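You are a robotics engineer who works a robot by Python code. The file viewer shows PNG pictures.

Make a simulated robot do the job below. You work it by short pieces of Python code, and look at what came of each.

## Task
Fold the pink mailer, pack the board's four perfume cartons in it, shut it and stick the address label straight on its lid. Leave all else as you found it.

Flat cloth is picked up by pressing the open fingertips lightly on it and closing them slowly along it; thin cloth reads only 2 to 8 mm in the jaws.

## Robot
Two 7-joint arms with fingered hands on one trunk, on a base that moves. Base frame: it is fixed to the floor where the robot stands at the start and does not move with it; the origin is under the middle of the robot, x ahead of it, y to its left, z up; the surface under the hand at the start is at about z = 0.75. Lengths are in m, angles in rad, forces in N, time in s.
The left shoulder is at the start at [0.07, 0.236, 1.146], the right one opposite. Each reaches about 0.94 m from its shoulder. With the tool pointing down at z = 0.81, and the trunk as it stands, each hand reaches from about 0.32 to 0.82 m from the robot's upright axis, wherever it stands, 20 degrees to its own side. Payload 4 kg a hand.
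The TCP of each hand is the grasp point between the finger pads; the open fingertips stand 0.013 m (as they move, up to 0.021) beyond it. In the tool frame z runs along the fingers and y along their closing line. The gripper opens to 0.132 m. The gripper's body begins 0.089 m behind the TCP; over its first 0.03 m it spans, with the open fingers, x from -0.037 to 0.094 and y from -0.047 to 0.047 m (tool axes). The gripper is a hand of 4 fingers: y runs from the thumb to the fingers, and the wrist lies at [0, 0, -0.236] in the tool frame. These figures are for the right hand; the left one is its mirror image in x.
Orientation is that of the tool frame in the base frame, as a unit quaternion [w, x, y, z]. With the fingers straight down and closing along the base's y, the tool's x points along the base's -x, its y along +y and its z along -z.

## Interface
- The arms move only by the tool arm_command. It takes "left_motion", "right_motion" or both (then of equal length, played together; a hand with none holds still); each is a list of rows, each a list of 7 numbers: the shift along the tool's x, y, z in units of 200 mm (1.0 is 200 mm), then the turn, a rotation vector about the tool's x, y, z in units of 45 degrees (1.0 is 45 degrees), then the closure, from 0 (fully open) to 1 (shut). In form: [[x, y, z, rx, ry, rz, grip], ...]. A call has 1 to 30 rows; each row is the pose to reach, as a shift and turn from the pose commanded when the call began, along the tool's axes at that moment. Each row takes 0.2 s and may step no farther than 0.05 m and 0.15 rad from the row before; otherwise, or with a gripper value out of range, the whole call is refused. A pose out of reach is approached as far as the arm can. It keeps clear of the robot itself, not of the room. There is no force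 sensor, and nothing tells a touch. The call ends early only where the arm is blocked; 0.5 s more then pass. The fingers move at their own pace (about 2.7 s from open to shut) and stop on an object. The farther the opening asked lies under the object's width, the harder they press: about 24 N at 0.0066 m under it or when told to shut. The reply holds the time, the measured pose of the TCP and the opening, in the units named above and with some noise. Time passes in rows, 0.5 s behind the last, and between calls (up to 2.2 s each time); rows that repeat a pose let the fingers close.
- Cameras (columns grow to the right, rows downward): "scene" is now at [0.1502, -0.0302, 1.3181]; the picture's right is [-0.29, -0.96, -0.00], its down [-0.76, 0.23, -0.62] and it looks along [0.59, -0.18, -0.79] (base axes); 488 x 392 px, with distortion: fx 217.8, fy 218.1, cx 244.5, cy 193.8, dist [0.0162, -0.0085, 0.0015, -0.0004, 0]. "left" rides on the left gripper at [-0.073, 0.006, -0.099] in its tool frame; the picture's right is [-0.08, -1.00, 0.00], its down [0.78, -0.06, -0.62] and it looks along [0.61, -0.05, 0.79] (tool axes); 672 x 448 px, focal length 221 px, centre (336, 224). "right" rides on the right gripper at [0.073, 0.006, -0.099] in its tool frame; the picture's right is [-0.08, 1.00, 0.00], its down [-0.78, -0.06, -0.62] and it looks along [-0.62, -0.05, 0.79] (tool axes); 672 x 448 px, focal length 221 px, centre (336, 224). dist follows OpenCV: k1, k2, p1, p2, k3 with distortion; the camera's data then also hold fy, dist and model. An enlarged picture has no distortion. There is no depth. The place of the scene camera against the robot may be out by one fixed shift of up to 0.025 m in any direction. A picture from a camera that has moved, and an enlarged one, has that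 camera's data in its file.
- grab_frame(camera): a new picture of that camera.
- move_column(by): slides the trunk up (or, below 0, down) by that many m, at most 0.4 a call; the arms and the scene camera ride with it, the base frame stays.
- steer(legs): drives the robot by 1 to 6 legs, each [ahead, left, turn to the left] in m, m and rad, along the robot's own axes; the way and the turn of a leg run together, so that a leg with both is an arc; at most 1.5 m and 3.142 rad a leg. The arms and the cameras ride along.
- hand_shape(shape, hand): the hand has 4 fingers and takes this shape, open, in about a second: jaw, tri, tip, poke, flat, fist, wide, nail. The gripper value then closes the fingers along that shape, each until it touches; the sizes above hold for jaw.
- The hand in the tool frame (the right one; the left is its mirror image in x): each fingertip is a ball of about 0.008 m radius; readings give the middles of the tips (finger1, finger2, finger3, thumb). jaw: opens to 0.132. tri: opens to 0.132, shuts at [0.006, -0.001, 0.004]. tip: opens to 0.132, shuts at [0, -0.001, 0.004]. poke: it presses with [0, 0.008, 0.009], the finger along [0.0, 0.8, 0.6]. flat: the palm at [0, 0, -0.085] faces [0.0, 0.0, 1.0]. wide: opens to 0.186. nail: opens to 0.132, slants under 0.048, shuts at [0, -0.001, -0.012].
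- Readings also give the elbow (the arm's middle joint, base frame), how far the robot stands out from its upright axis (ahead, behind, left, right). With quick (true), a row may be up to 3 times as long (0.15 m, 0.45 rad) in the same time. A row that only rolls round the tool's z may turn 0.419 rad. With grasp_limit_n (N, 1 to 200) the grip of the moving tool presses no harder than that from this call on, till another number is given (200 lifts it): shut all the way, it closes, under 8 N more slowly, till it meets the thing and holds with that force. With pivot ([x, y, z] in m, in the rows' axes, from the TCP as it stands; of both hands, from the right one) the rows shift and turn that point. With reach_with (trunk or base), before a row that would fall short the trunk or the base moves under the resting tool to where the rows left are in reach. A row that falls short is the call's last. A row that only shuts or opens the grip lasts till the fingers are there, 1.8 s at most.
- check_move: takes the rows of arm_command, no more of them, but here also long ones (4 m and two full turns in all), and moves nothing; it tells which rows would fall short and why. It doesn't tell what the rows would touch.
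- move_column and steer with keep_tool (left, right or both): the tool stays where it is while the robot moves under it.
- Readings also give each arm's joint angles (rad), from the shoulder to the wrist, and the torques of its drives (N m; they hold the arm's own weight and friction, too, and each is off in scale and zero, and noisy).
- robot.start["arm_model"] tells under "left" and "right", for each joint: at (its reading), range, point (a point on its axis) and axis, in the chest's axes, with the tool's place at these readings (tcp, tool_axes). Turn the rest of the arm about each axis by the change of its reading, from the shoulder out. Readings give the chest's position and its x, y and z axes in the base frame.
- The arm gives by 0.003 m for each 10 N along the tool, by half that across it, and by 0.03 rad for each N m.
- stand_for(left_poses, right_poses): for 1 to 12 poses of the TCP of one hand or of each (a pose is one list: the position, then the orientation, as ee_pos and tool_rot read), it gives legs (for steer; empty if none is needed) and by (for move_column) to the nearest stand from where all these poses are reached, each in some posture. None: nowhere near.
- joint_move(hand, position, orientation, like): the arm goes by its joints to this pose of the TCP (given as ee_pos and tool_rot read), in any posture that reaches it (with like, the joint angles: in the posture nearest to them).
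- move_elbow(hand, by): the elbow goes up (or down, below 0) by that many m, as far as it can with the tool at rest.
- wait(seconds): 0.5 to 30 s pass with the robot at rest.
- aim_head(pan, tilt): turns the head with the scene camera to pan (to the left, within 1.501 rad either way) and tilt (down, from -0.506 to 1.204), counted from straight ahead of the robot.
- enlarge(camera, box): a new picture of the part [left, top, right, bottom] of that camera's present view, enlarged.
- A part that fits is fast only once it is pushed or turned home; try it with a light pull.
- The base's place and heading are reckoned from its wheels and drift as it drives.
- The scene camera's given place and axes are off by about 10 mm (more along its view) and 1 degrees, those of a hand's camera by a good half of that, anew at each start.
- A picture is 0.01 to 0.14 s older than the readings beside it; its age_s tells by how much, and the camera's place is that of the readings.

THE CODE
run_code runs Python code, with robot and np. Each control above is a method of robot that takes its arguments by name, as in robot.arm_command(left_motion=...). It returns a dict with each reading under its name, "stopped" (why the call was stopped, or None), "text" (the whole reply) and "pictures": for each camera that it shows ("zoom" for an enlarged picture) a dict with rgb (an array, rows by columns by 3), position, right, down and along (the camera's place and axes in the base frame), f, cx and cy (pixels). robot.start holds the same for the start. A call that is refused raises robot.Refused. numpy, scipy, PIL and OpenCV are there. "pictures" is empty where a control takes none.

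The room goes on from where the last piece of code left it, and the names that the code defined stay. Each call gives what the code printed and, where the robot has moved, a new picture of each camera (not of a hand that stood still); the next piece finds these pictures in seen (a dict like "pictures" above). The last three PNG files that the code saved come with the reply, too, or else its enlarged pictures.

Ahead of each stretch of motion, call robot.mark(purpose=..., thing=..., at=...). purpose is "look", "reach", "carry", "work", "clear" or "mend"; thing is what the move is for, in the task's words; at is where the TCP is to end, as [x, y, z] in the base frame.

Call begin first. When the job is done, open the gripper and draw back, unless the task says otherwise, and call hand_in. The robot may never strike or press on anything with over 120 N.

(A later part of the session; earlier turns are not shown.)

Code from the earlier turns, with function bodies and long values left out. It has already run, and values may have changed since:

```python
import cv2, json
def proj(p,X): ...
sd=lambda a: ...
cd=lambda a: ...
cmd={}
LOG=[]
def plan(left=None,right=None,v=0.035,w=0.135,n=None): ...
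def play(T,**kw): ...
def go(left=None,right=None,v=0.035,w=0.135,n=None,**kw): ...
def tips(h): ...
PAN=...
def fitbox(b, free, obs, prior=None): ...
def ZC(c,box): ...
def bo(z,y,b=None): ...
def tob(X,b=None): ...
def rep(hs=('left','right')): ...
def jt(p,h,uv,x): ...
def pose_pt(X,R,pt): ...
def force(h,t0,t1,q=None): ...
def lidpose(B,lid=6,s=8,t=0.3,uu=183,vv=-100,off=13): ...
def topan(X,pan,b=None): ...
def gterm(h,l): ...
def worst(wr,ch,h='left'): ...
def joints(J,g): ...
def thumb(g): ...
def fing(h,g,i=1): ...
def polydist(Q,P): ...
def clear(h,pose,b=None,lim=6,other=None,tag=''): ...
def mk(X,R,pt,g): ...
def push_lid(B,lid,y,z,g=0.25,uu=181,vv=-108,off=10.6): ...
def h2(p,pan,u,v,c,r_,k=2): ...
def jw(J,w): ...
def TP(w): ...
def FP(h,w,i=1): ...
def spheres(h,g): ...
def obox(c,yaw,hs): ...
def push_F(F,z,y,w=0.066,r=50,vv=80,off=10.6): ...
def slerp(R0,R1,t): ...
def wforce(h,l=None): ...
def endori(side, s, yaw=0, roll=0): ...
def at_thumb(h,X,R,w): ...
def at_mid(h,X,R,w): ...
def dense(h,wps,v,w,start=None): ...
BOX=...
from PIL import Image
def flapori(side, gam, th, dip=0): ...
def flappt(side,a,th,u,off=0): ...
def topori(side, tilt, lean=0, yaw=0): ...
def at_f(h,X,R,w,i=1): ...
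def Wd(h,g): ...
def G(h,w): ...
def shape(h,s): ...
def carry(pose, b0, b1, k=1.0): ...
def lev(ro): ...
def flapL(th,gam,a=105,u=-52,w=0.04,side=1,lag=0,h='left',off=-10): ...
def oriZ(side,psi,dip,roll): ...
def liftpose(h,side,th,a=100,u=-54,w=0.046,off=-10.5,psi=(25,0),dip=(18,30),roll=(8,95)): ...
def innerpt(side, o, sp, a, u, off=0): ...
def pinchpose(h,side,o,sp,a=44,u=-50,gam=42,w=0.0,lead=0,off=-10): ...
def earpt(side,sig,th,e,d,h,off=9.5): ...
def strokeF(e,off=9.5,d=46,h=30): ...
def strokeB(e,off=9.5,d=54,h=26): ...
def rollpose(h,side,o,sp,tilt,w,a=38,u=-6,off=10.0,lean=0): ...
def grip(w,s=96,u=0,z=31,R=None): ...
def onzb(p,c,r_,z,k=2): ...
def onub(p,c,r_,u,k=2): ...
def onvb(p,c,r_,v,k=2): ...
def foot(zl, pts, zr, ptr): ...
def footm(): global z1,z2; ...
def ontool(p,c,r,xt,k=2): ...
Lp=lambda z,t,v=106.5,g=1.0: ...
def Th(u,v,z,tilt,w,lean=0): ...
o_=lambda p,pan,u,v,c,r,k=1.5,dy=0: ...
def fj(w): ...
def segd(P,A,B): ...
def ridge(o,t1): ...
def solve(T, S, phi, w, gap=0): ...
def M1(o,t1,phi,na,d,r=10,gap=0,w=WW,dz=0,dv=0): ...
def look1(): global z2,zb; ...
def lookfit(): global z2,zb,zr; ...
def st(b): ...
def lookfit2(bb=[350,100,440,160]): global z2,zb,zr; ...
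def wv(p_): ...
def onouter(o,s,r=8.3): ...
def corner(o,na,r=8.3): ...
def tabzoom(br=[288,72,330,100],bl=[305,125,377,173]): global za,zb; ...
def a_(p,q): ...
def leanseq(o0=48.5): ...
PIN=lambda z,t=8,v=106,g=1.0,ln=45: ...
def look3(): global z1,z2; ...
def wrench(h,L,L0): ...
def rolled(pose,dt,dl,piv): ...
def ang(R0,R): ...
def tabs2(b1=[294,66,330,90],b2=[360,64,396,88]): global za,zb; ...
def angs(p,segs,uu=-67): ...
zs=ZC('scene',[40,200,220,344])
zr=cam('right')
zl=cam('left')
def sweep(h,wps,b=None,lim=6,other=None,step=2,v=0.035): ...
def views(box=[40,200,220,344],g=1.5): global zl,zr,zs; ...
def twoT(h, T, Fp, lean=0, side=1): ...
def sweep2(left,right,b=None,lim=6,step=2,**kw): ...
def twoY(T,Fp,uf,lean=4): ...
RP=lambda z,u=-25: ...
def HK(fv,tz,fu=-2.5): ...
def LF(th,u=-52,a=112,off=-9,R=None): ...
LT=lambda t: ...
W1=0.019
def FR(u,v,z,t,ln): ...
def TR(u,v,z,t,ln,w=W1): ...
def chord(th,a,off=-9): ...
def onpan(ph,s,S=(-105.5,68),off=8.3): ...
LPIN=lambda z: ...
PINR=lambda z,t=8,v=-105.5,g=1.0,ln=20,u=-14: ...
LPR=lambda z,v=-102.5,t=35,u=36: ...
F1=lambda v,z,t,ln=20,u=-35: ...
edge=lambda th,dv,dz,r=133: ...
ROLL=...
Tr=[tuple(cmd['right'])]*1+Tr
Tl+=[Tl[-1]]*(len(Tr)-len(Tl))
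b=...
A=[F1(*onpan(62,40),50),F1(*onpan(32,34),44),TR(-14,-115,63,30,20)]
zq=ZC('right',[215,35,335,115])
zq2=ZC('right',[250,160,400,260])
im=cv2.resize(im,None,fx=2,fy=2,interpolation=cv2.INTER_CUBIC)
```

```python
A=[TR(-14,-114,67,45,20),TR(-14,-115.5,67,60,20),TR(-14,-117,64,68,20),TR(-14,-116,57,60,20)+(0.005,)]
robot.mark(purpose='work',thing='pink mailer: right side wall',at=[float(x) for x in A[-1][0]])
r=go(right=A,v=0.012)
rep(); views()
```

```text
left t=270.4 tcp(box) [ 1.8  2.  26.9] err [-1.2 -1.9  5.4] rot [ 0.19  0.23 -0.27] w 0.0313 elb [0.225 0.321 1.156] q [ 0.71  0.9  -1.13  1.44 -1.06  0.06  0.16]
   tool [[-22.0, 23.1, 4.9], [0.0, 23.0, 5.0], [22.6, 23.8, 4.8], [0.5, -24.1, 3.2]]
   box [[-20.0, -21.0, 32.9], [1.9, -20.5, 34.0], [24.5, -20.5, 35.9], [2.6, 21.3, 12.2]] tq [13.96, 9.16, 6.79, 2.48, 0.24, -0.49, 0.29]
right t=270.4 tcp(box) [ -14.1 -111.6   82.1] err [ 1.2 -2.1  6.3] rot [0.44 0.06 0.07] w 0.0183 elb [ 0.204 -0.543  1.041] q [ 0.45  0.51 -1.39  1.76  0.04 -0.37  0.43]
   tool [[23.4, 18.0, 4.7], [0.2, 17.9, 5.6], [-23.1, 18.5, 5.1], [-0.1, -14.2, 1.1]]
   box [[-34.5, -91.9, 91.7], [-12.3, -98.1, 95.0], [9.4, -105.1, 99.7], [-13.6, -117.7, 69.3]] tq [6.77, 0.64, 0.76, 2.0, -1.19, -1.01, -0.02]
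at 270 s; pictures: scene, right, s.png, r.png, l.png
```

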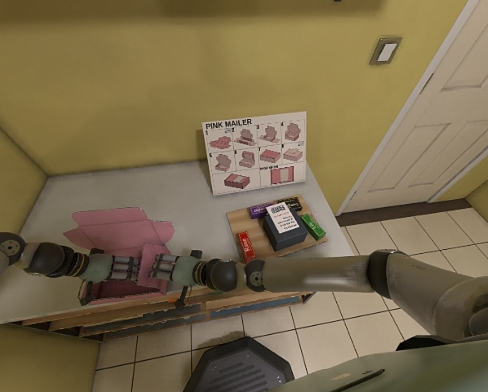

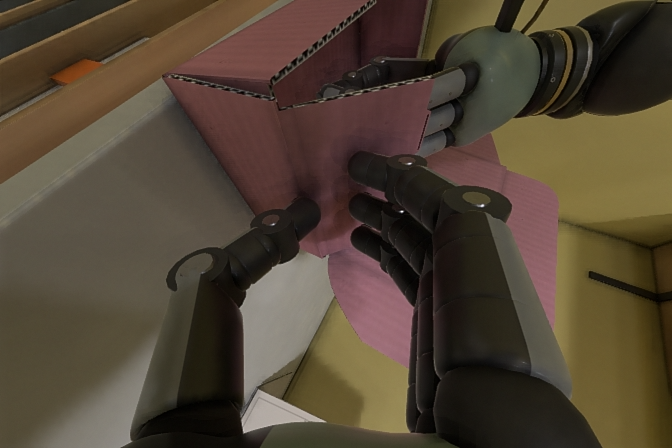

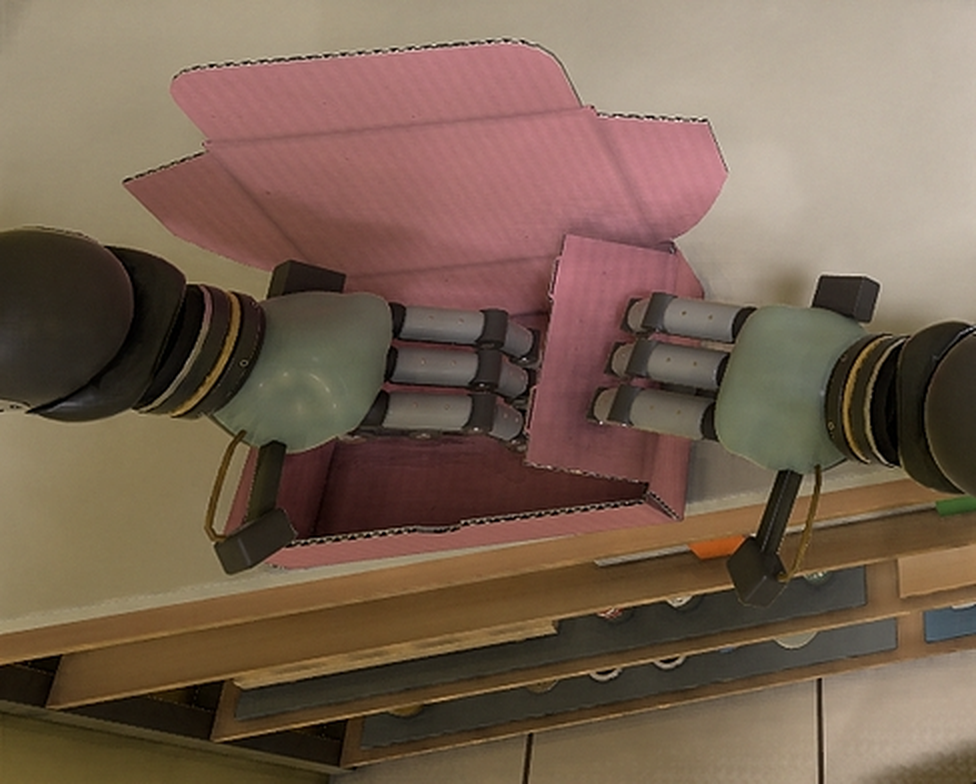

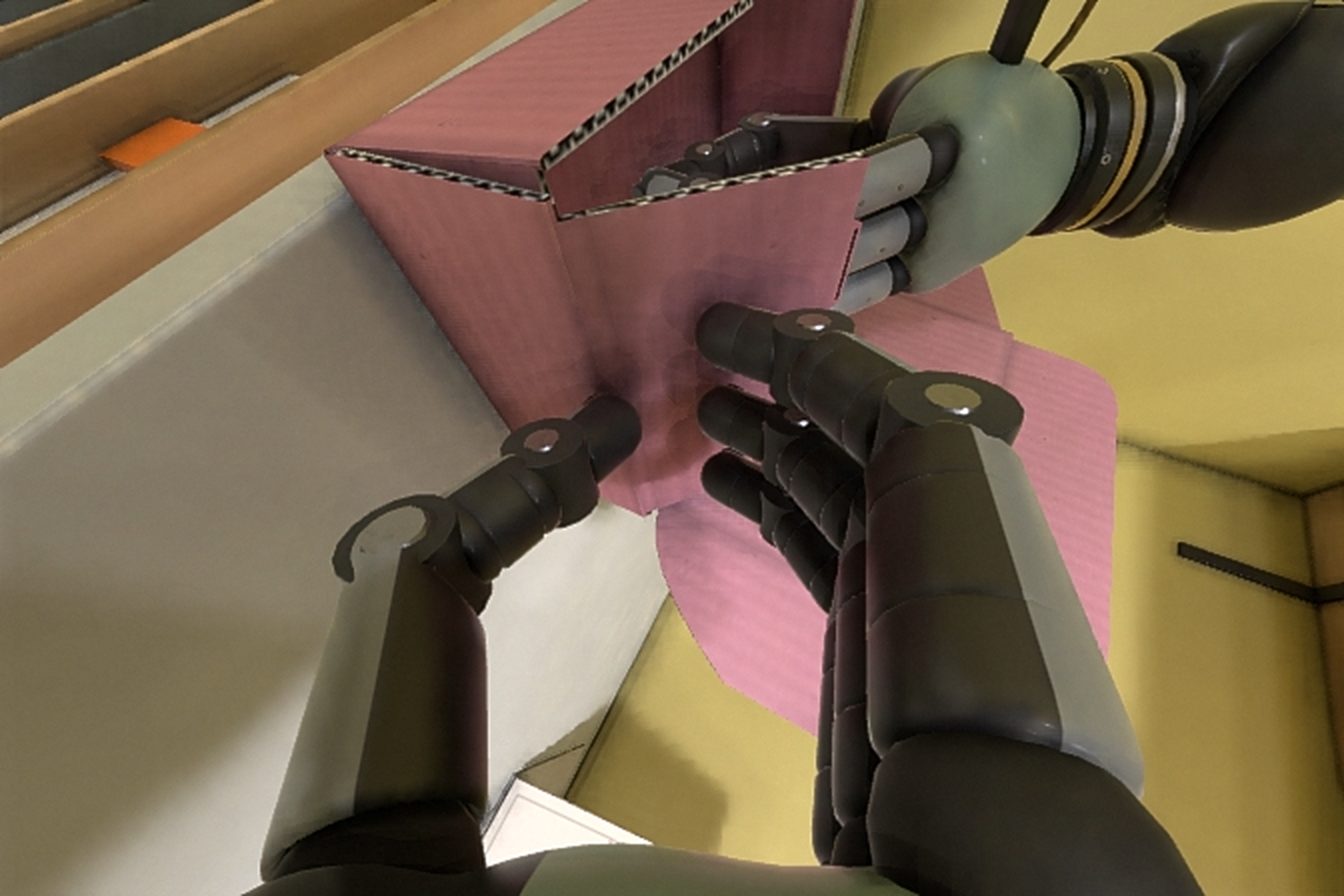

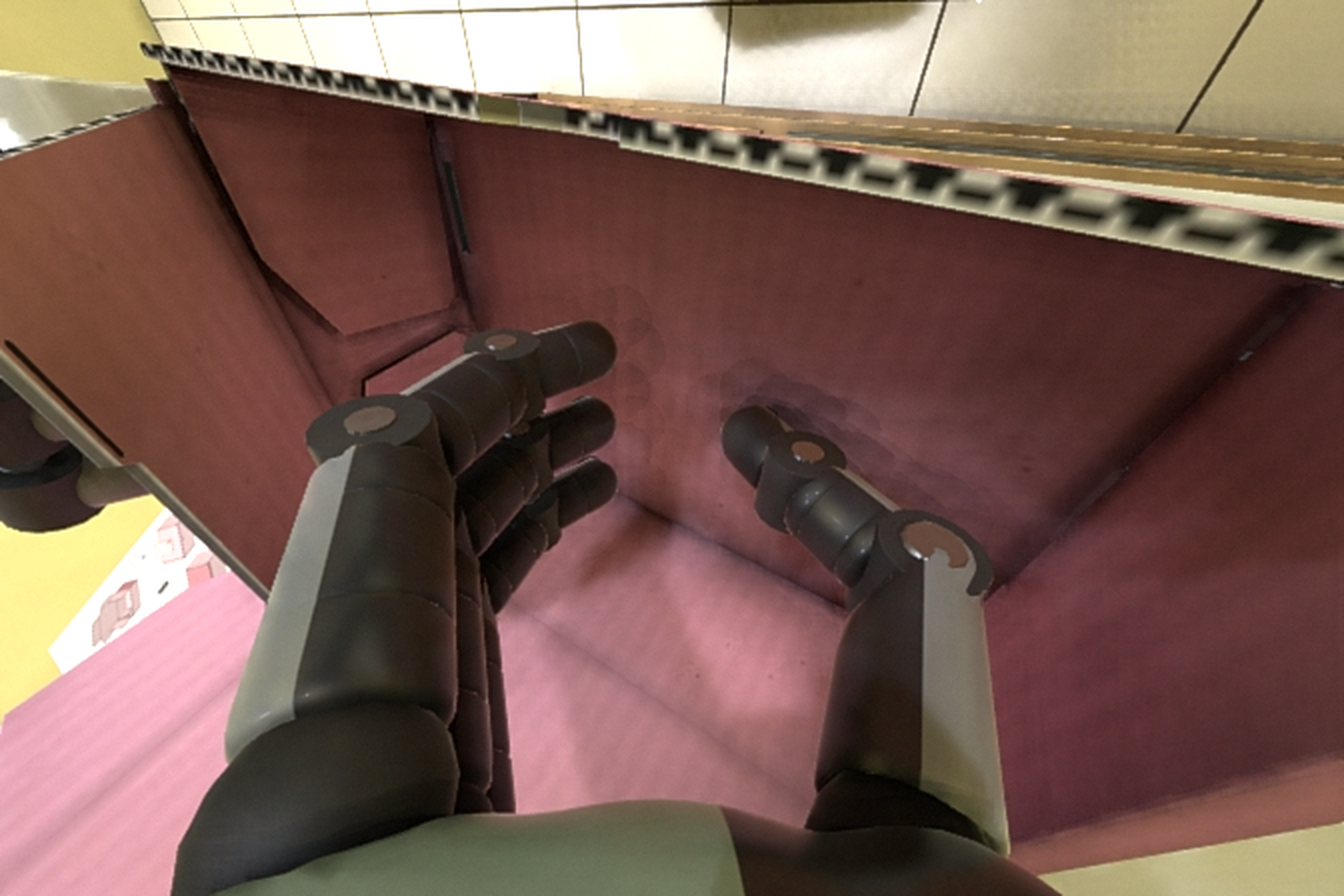

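```python
views()
print(cmd)
rep()
print(BOX)
import inspect
```

```text
{'left': [array([0.46694703, 0.06972058, 0.77405566]), array([[ 0.99088637, -0.1344311 , -0.00851383],
       [-0.12039406, -0.85552807, -0.50356428],
       [ 0.06041088,  0.5       , -0.86391581]]), np.float64(0.8387096774193549)], 'right': [array([ 0.43182775, -0.03964668,  0.82836688]), array([[-0.88460794,  0.07502652,  0.46026059],
       [ 0.43384829,  0.49433897,  0.75326266],
       [-0.17101007,  0.8660254 , -0.46984631]]), np.float64(0.8978494623655914)]}
left t=270.4 tcp(box) [ 1.8  2.  26.9] err [-1.2 -1.9  5.4] rot [ 0.19  0.23 -0.27] w 0.0313 elb [0.225 0.321 1.156] q [ 0.71  0.9  -1.13  1.44 -1.06  0.06  0.16]
   tool [[-22.0, 23.1, 4.9], [0.0, 23.0, 5.0], [22.6, 23.8, 4.8], [0.5, -24.1, 3.2]]
   box [[-20.0, -21.0, 32.9], [1.9, -20.5, 34.0], [24.5, -20.5, 35.9], [2.6, 21.3, 12.2]] tq [13.96, 9.16, 6.79, 2.48, 0.24, -0.49, 0.29]
right t=270.4 tcp(box) [ -14.1 -111.6   82.1] err [ 1.2 -2.1  6.3] rot [0.44 0.06 0.07] w 0.0183 elb [ 0.204 -0.543  1.041] q [ 0.45  0.51 -1.39  1.76  0.04 -0.37  0.43]
   tool [[23.4, 18.0, 4.7], [0.2, 17.9, 5.6], [-23.1, 18.5, 5.1], [-0.1, -14.2, 1.1]]
   box [[-34.5, -91.9, 91.7], [-12.3, -98.1, 95.0], [9.4, -105.1, 99.7], [-13.6, -117.7, 69.3]] tq [6.77, 0.64, 0.76, 2.0, -1.19, -1.01, -0.02]
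{'u': -140.0, 'v': -29.5, 'yaw': -2.1, 'pitch': 0, 'z': 0, 'B': 83.6, 'lid': -0.4, 'dR': -5, 'tuck': -0.1, 'dL': -1.5, 'F': 83.9, 'eFL': 90, 'eBL': 90, 'oL': 90, 'sL': 88, 'iL': 91, 'eFR': 79.3, 'eBR': 77.6, 'oR': 36.2, 'sR': 3.2, 'iR': 1.5}
at 270 s; pictures: s.png, r.png, l.png
```

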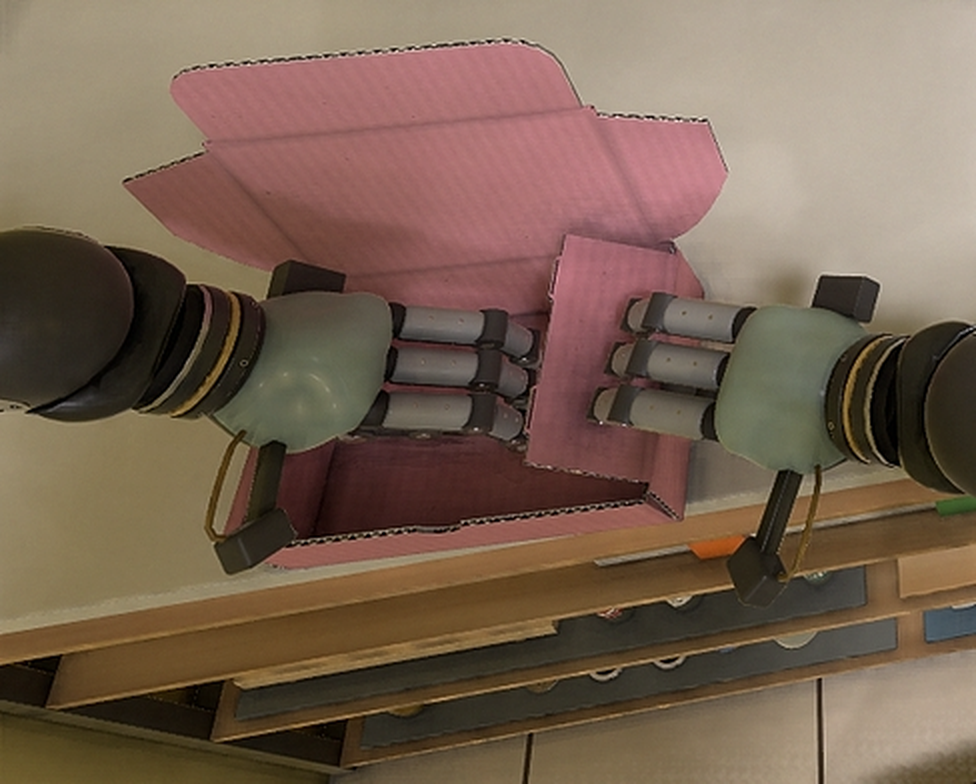

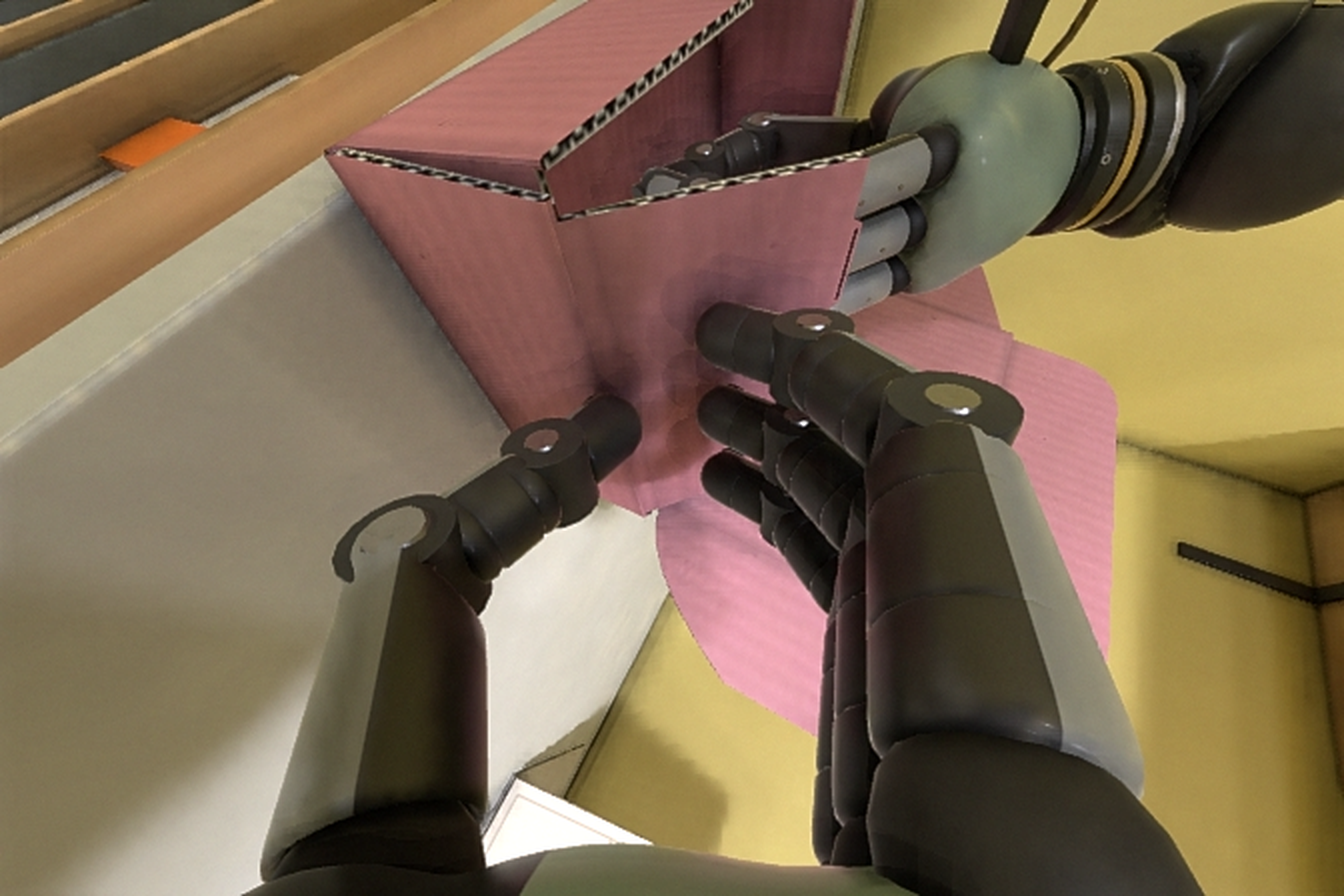

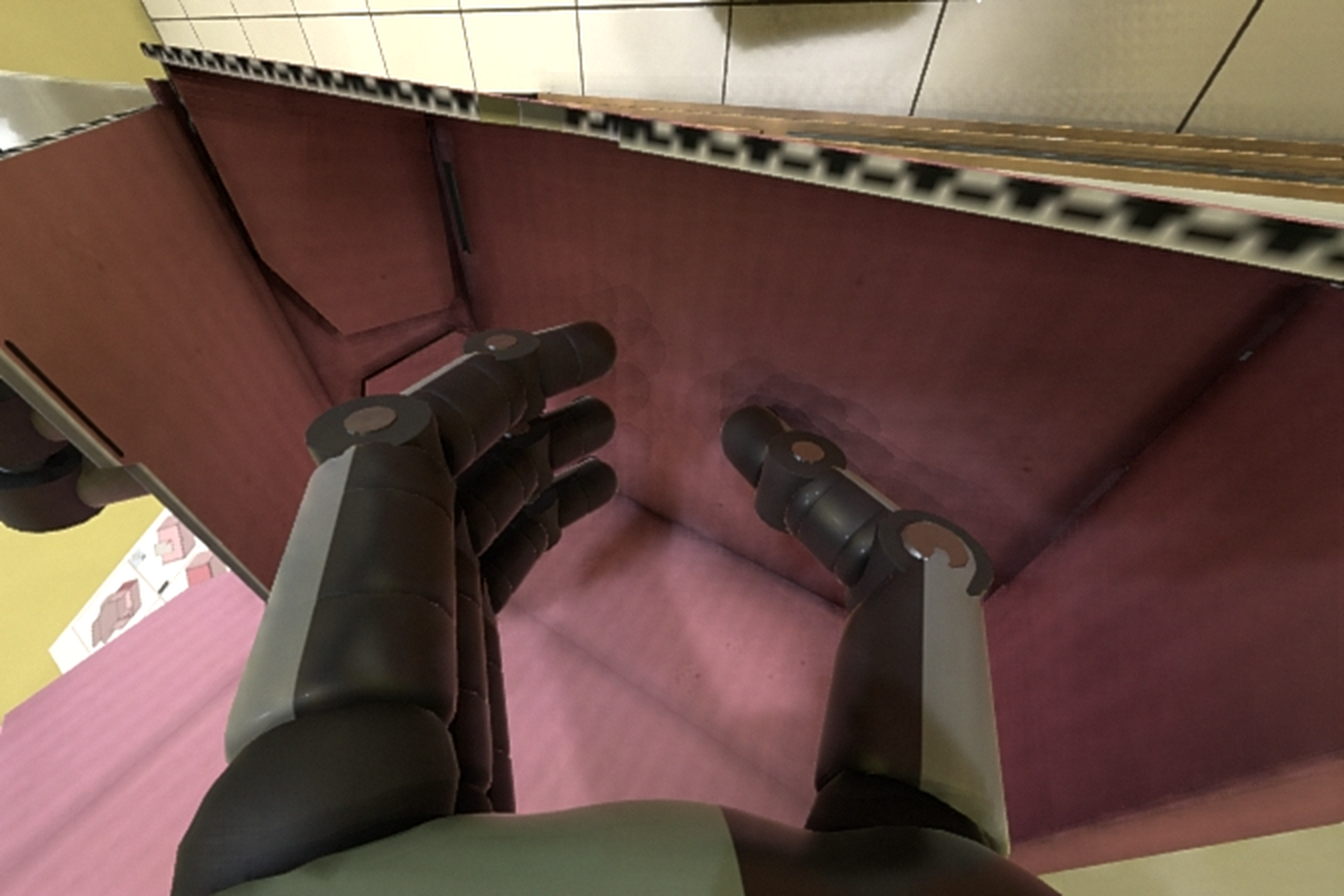

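```python
angs(zr,{'outer':((330,153),(548,200)),'spine':((548,200),(560,216)),'inner':((560,216),(865,155))},-67)
z=ZC('right',[230,50,330,130]); Image.fromarray(np.clip(z['rgb']*1.5,0,255).astype(np.uint8)).save('z.png'); print(z['rgb'].shape)
```

```text
outer [-107.1   -5.8] [-105.5   58. ] ang 91.4 len 63.82
spine [-105.5   58. ] [-109.1   63.5] ang 56.8 len 6.57
inner [-109.1   63.5] [-71.3 108.4] ang 130.1 len 58.69
(448, 672, 3)
at 270 s; pictures: z.png
```

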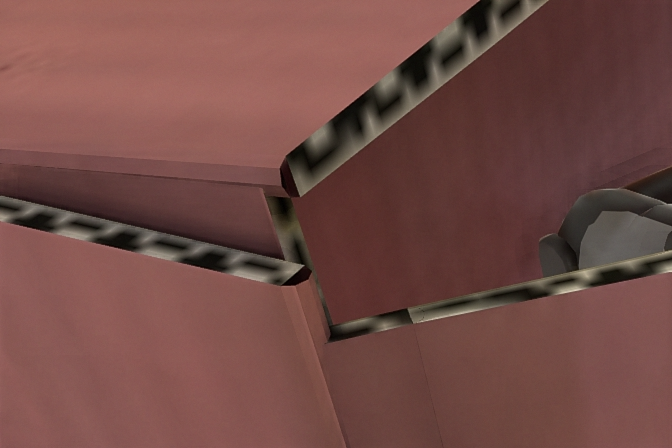

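```python
p=TR(-14,-120.5,58,58,20)
robot.mark(purpose='work',thing='right side wall of the mailer',at=list(map(float,p[0])))
go(right=[p],n=3)
rep(); views()
```

```text
left t=271.7 tcp(box) [ 1.8  2.7 26.8] err [-1.2 -1.2  5.3] rot [ 0.16  0.23 -0.28] w 0.0305 elb [0.225 0.321 1.156] q [ 0.71  0.9  -1.13  1.44 -1.06  0.06  0.16]
   tool [[-22.0, 23.1, 4.9], [0.0, 23.0, 5.0], [22.6, 23.8, 4.8], [0.5, -24.1, 3.2]]
   box [[-20.0, -20.3, 32.8], [1.9, -19.8, 33.9], [24.5, -19.8, 35.8], [2.6, 22.0, 12.1]] tq [12.91, 8.69, 6.54, 2.37, 0.18, -0.38, 0.14]
right t=271.7 tcp(box) [ -14.4 -111.8   85.1] err [1.  1.5 8.6] rot [ 0.39 -0.2   0.18] w 0.0185 elb [ 0.209 -0.546  1.042] q [ 0.46  0.51 -1.39  1.78  0.02 -0.42  0.43]
   tool [[23.4, 17.2, 4.4], [0.2, 17.9, 5.6], [-23.1, 18.5, 5.1], [0.4, -16.9, 3.0]]
   box [[-35.0, -92.6, 93.3], [-12.8, -97.9, 97.6], [8.9, -104.7, 102.6], [-13.7, -118.2, 69.2]] tq [6.11, 4.98, 0.77, 0.33, -1.16, -1.92, -0.08]
at 272 s; pictures: scene, s.png, r.png, l.png
```

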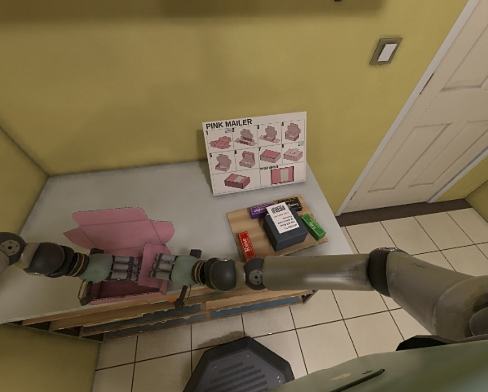

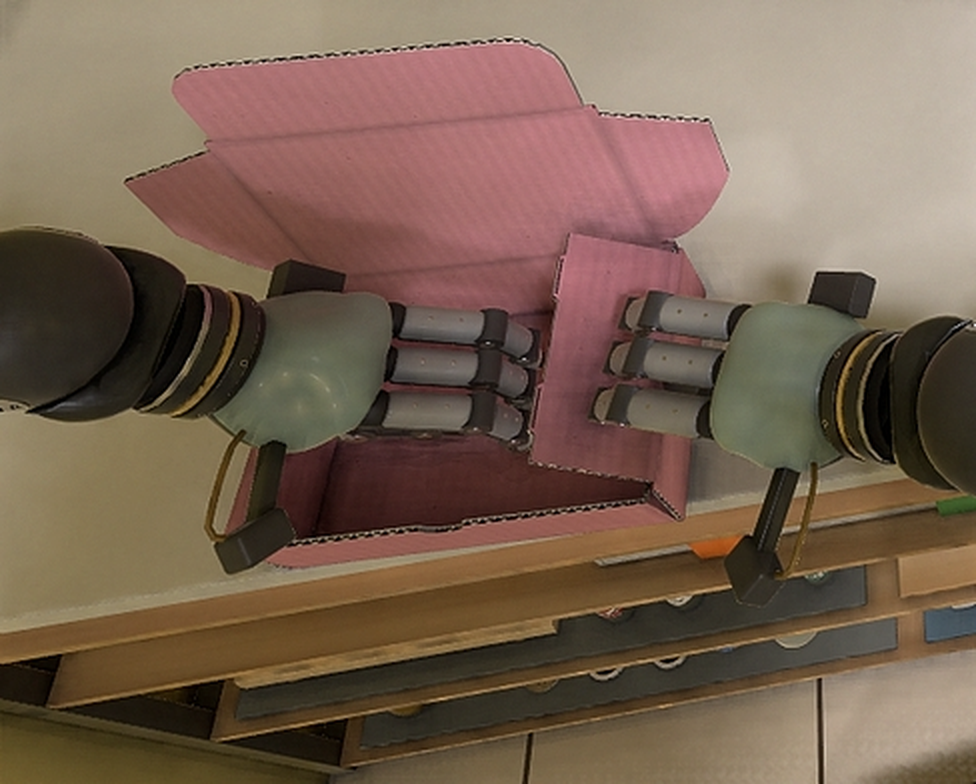

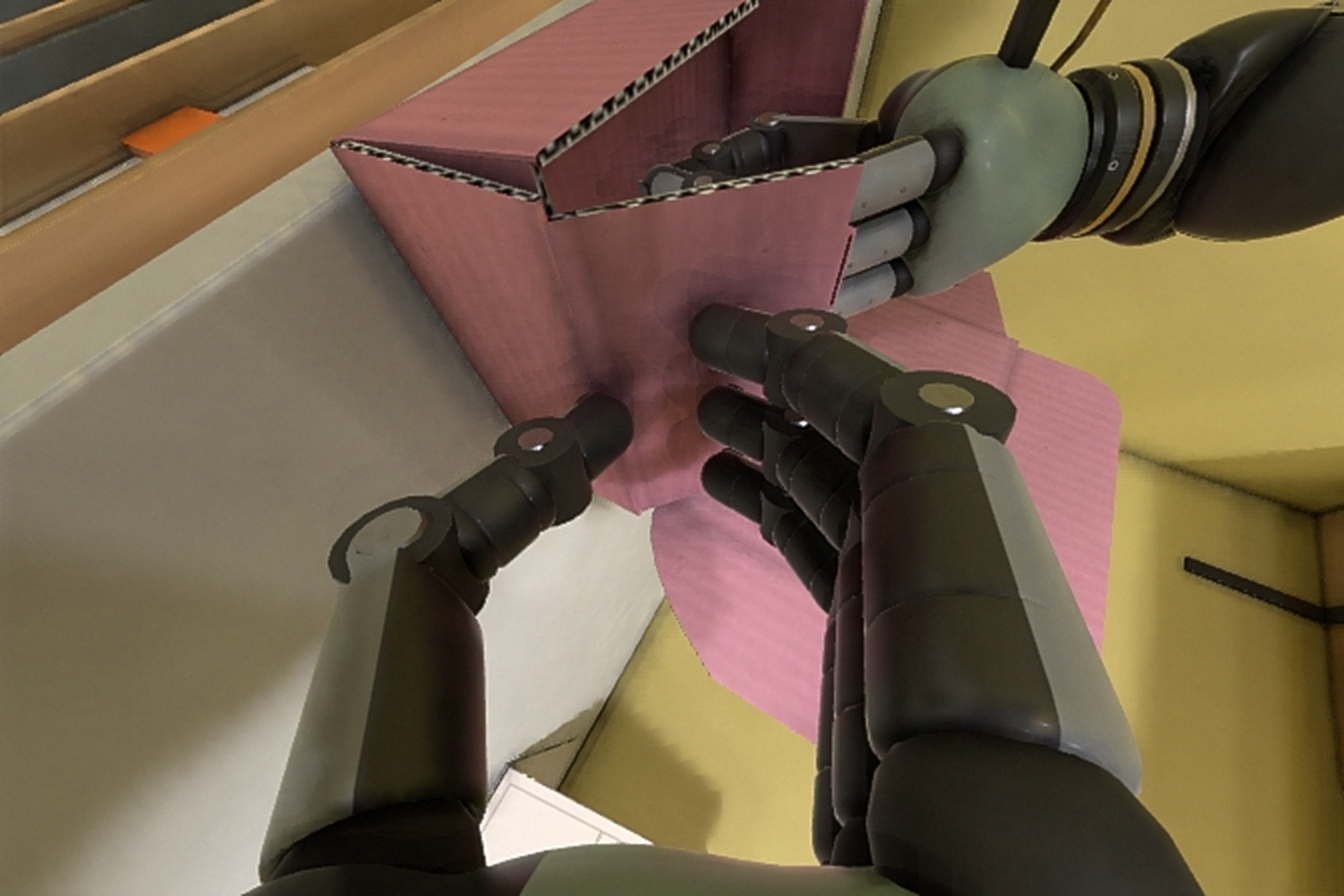

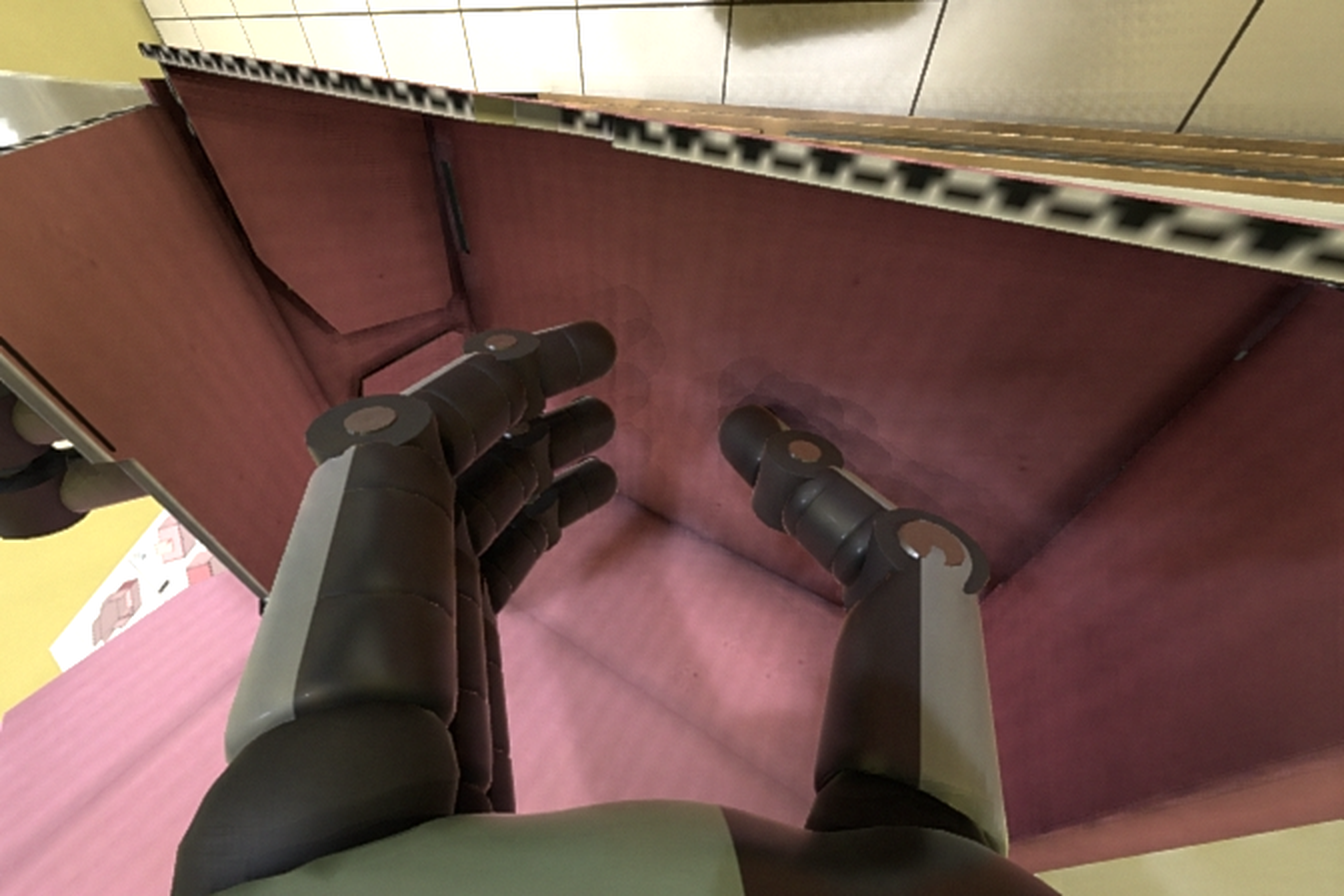

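```python
P=[TR(-14,-121,69,55,20),TR(-14,-125.5,67.5,45,20),TR(-14,-125,56,42,20)]
for p in P: print(np.round(tob(p[0]+p[1]@FP('right',W1,0)),1),np.round(tob(p[0]+p[1]@FP('right',W1,2)),1))
robot.mark(purpose='work',thing='right side wall of the mailer',at=list(map(float,P[-1][0])))
go(right=P,v=0.006,w=0.08)
rep(); views()
```

```text
[-35.3 -92.6  94.3] [   8.  -105.5  103.3]
[-35.3 -93.1  87.4] [   8.  -104.2   98.6]
[-35.3 -91.6  74.2] [   8.  -102.1   85.9]
left t=273.6 tcp(box) [ 2.8  3.6 25. ] err [-0.1 -0.3  3.5] rot [ 0.04  0.36 -0.2 ] w 0.0304 elb [0.225 0.321 1.156] q [ 0.71  0.9  -1.13  1.44 -1.06  0.06  0.16]
   tool [[-22.0, 23.1, 4.9], [0.0, 23.0, 5.0], [22.6, 23.8, 4.8], [0.0, -23.3, 3.0]]
   box [[-18.9, -19.5, 31.1], [3.0, -18.9, 32.2], [25.6, -18.9, 34.0], [3.1, 22.2, 10.8]] tq [13.95, 8.71, 6.91, 2.68, 0.18, -0.41, 0.21]
right t=273.6 tcp(box) [ -15.2 -114.3   78.9] err [ 0.1 -1.3  7.1] rot [0.25 0.21 0.16] w 0.0166 elb [ 0.24  -0.521  1.053] q [ 0.56  0.43 -1.38  1.82 -0.23 -0.77  0.54]
   tool [[22.8, 18.0, 4.7], [-0.8, 14.9, 4.5], [-23.3, 16.3, 4.8], [-0.1, -10.1, -0.4]]
   box [[-35.0, -92.8, 82.0], [-12.9, -100.6, 86.0], [8.4, -104.5, 92.3], [-15.2, -122.0, 72.4]] tq [9.56, 0.63, 2.93, 3.26, -0.22, -0.57, -0.02]
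at 274 s; pictures: scene, right, s.png, r.png, l.png
```

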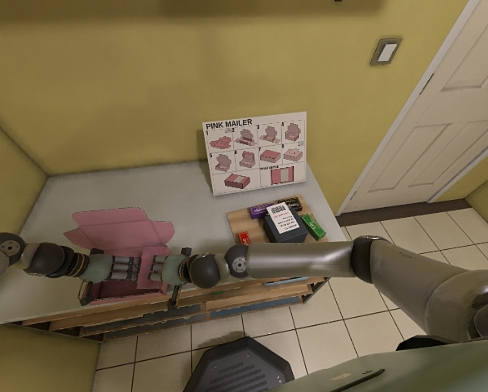

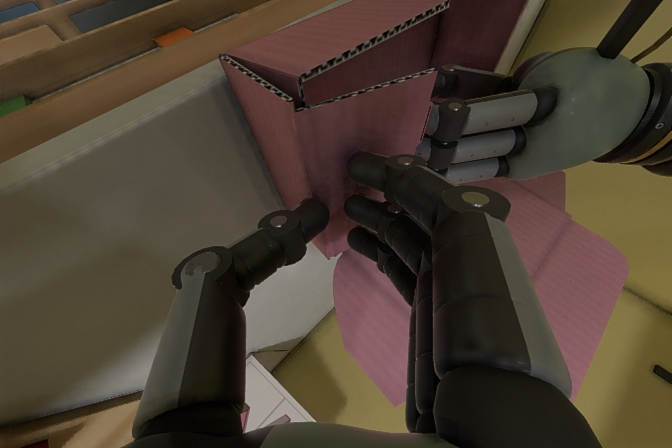

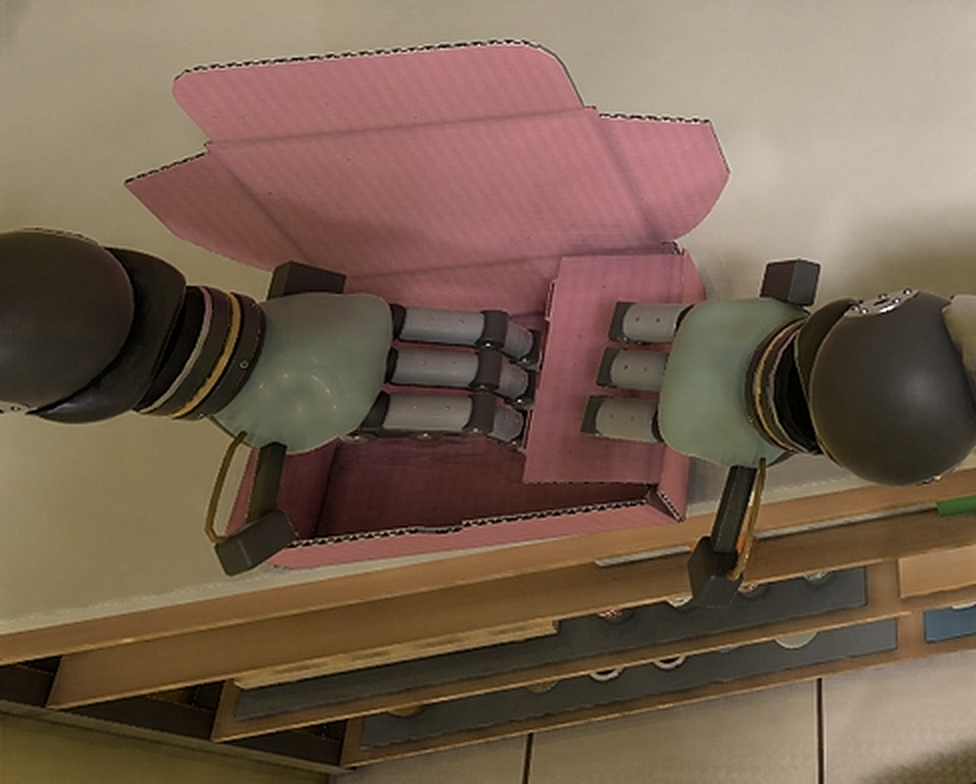

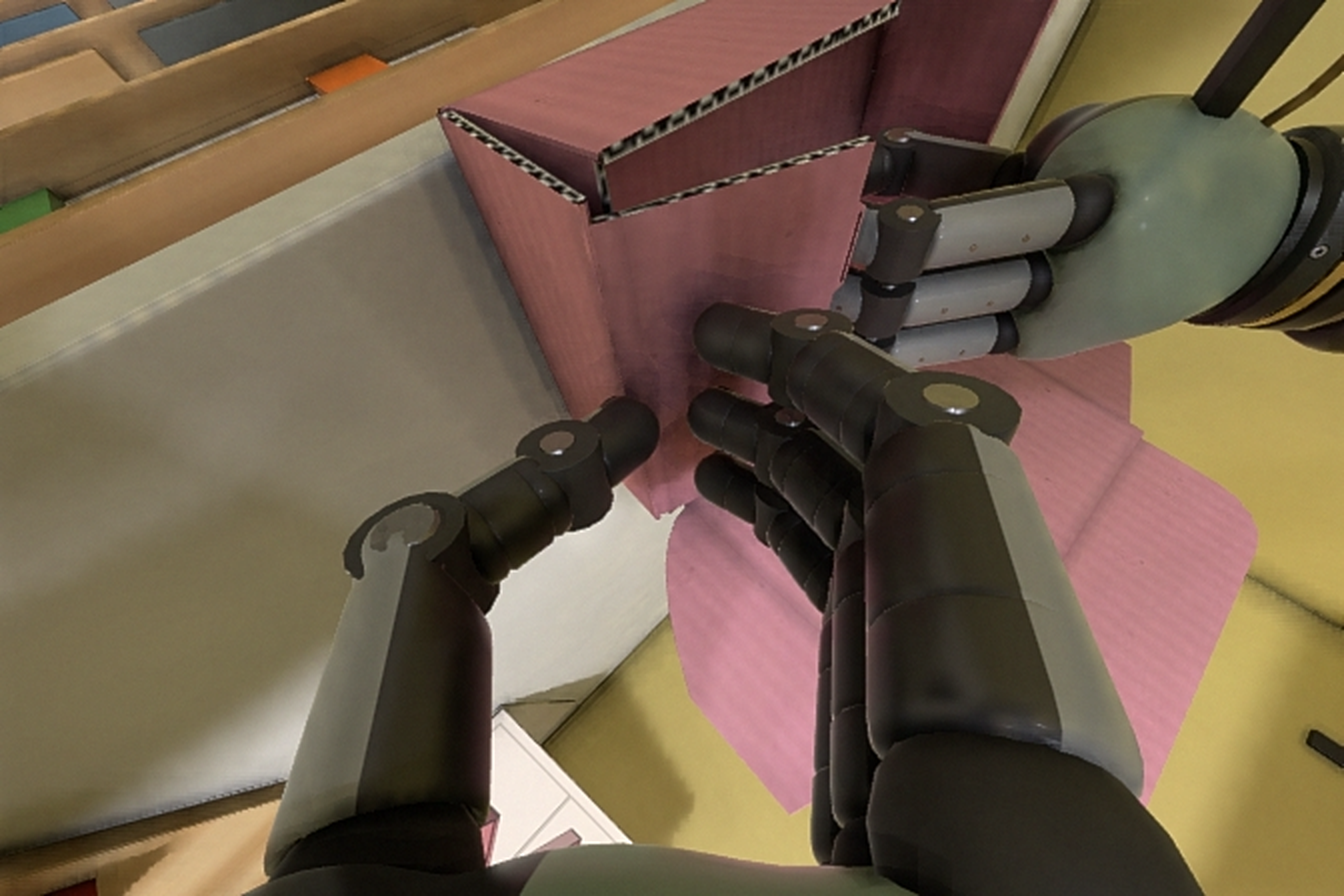

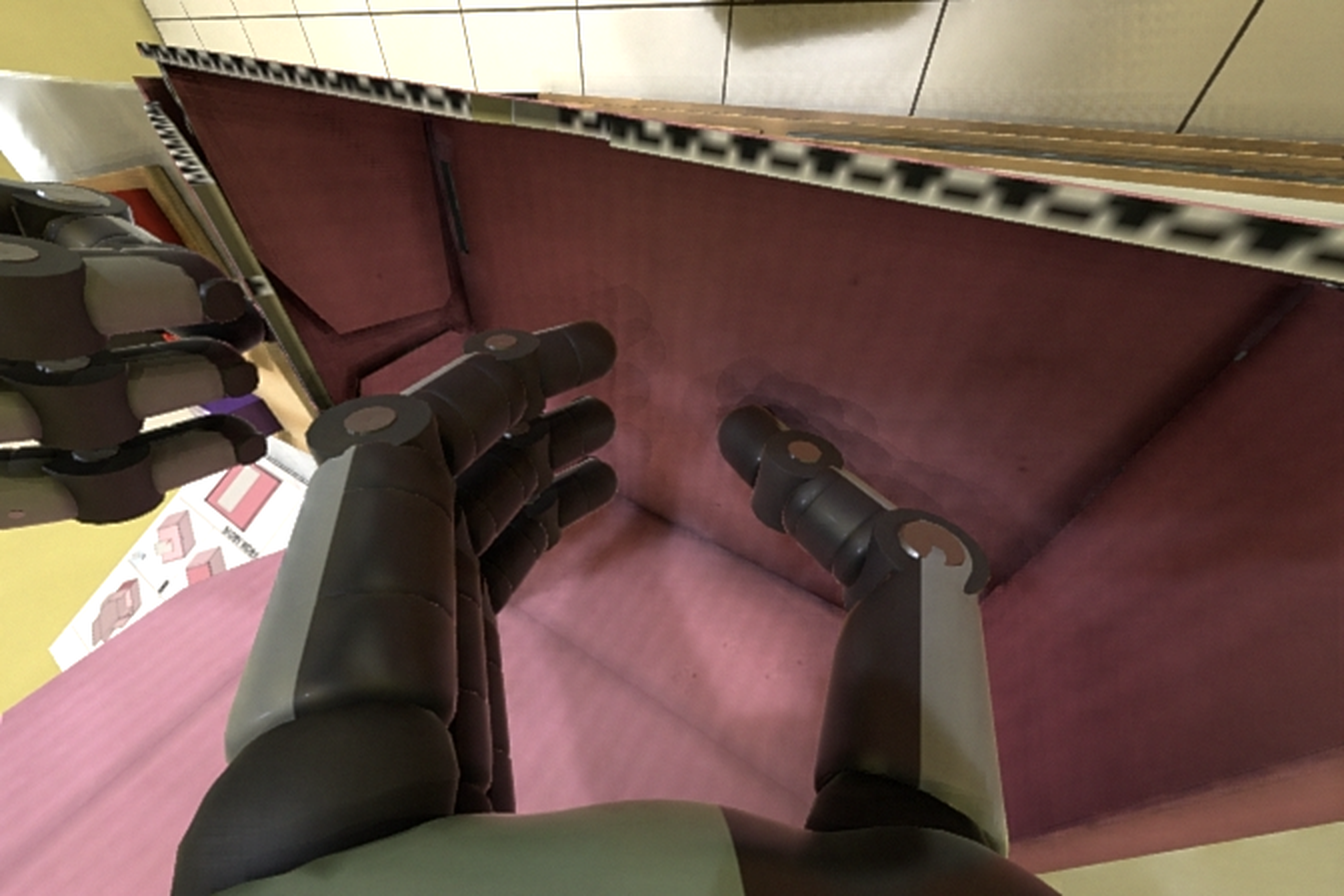

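```python
z=ZC('right',[200,30,350,130]); Image.fromarray(np.clip(z['rgb']*1.6,0,255).astype(np.uint8)).resize((1344,896),Image.LANCZOS).save('z.png')
z2=ZC('right',[270,150,420,250]); Image.fromarray(np.clip(z2['rgb']*2,0,255).astype(np.uint8)).resize((1344,896),Image.LANCZOS).save('z2.png')
z3=ZC('scene',[120,225,195,305]); Image.fromarray(np.clip(z3['rgb']*1.5,0,255).astype(np.uint8)).resize((z3['rgb'].shape[1]*2,z3['rgb'].shape[0]*2),Image.LANCZOS).save('z3.png')
for k in ['oR','sR','iR','F','eFR']: print(k,PAN[k])
for uu in (-66,-68,-70): angs(zr,{'outer':((442,112),(585,200))},uu)
```

```text
oR ('base', (0, -108), (-1, 0, 0), [(-68, -108), (-70.5, -114), (-70.5, -172.2), (70.5, -172.2), (70.5, -114), (68, -108)])
sR ('oR', (0, -172.2), (-1, 0, 0), [(-66.5, -172.2), (-66.3, -178), (66.3, -178), (66.5, -172.2)])
iR ('sR', (0, -178), (-1, 0, 0), [(-66.3, -178), (-63.3, -239.2), (-50, -239.2), (-48, -242.3), (-25, -242.3), (-23, -239.2), (23, -239.2), (25, -242.3), (48, -242.3), (50, -239.2), (63.3, -239.2), (66.3, -178)])
F ('base', (-69, 0), (0, 1, 0), [(-69, -105.3), (-132, -105.3), (-132, -11), (-121, 0), (-132, 11), (-132, 105.3), (-69, 105.3)])
eFR ('F', (0, -105.3), (-1, 0, 0), [(-72, -105.3), (-129.5, -105.3), (-127.6, -145), (-114, -170), (-76, -170), (-72, -166)])
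outer [-104.5  -10.8] [-106.9   55.1] ang 87.9 len 65.94
outer [-106.6   -4.6] [-108.9   58.5] ang 87.9 len 63.14
outer [-108.7    1.7] [-110.9   61.9] ang 87.9 len 60.24
at 274 s; pictures: z.png, z2.png, z3.png
```

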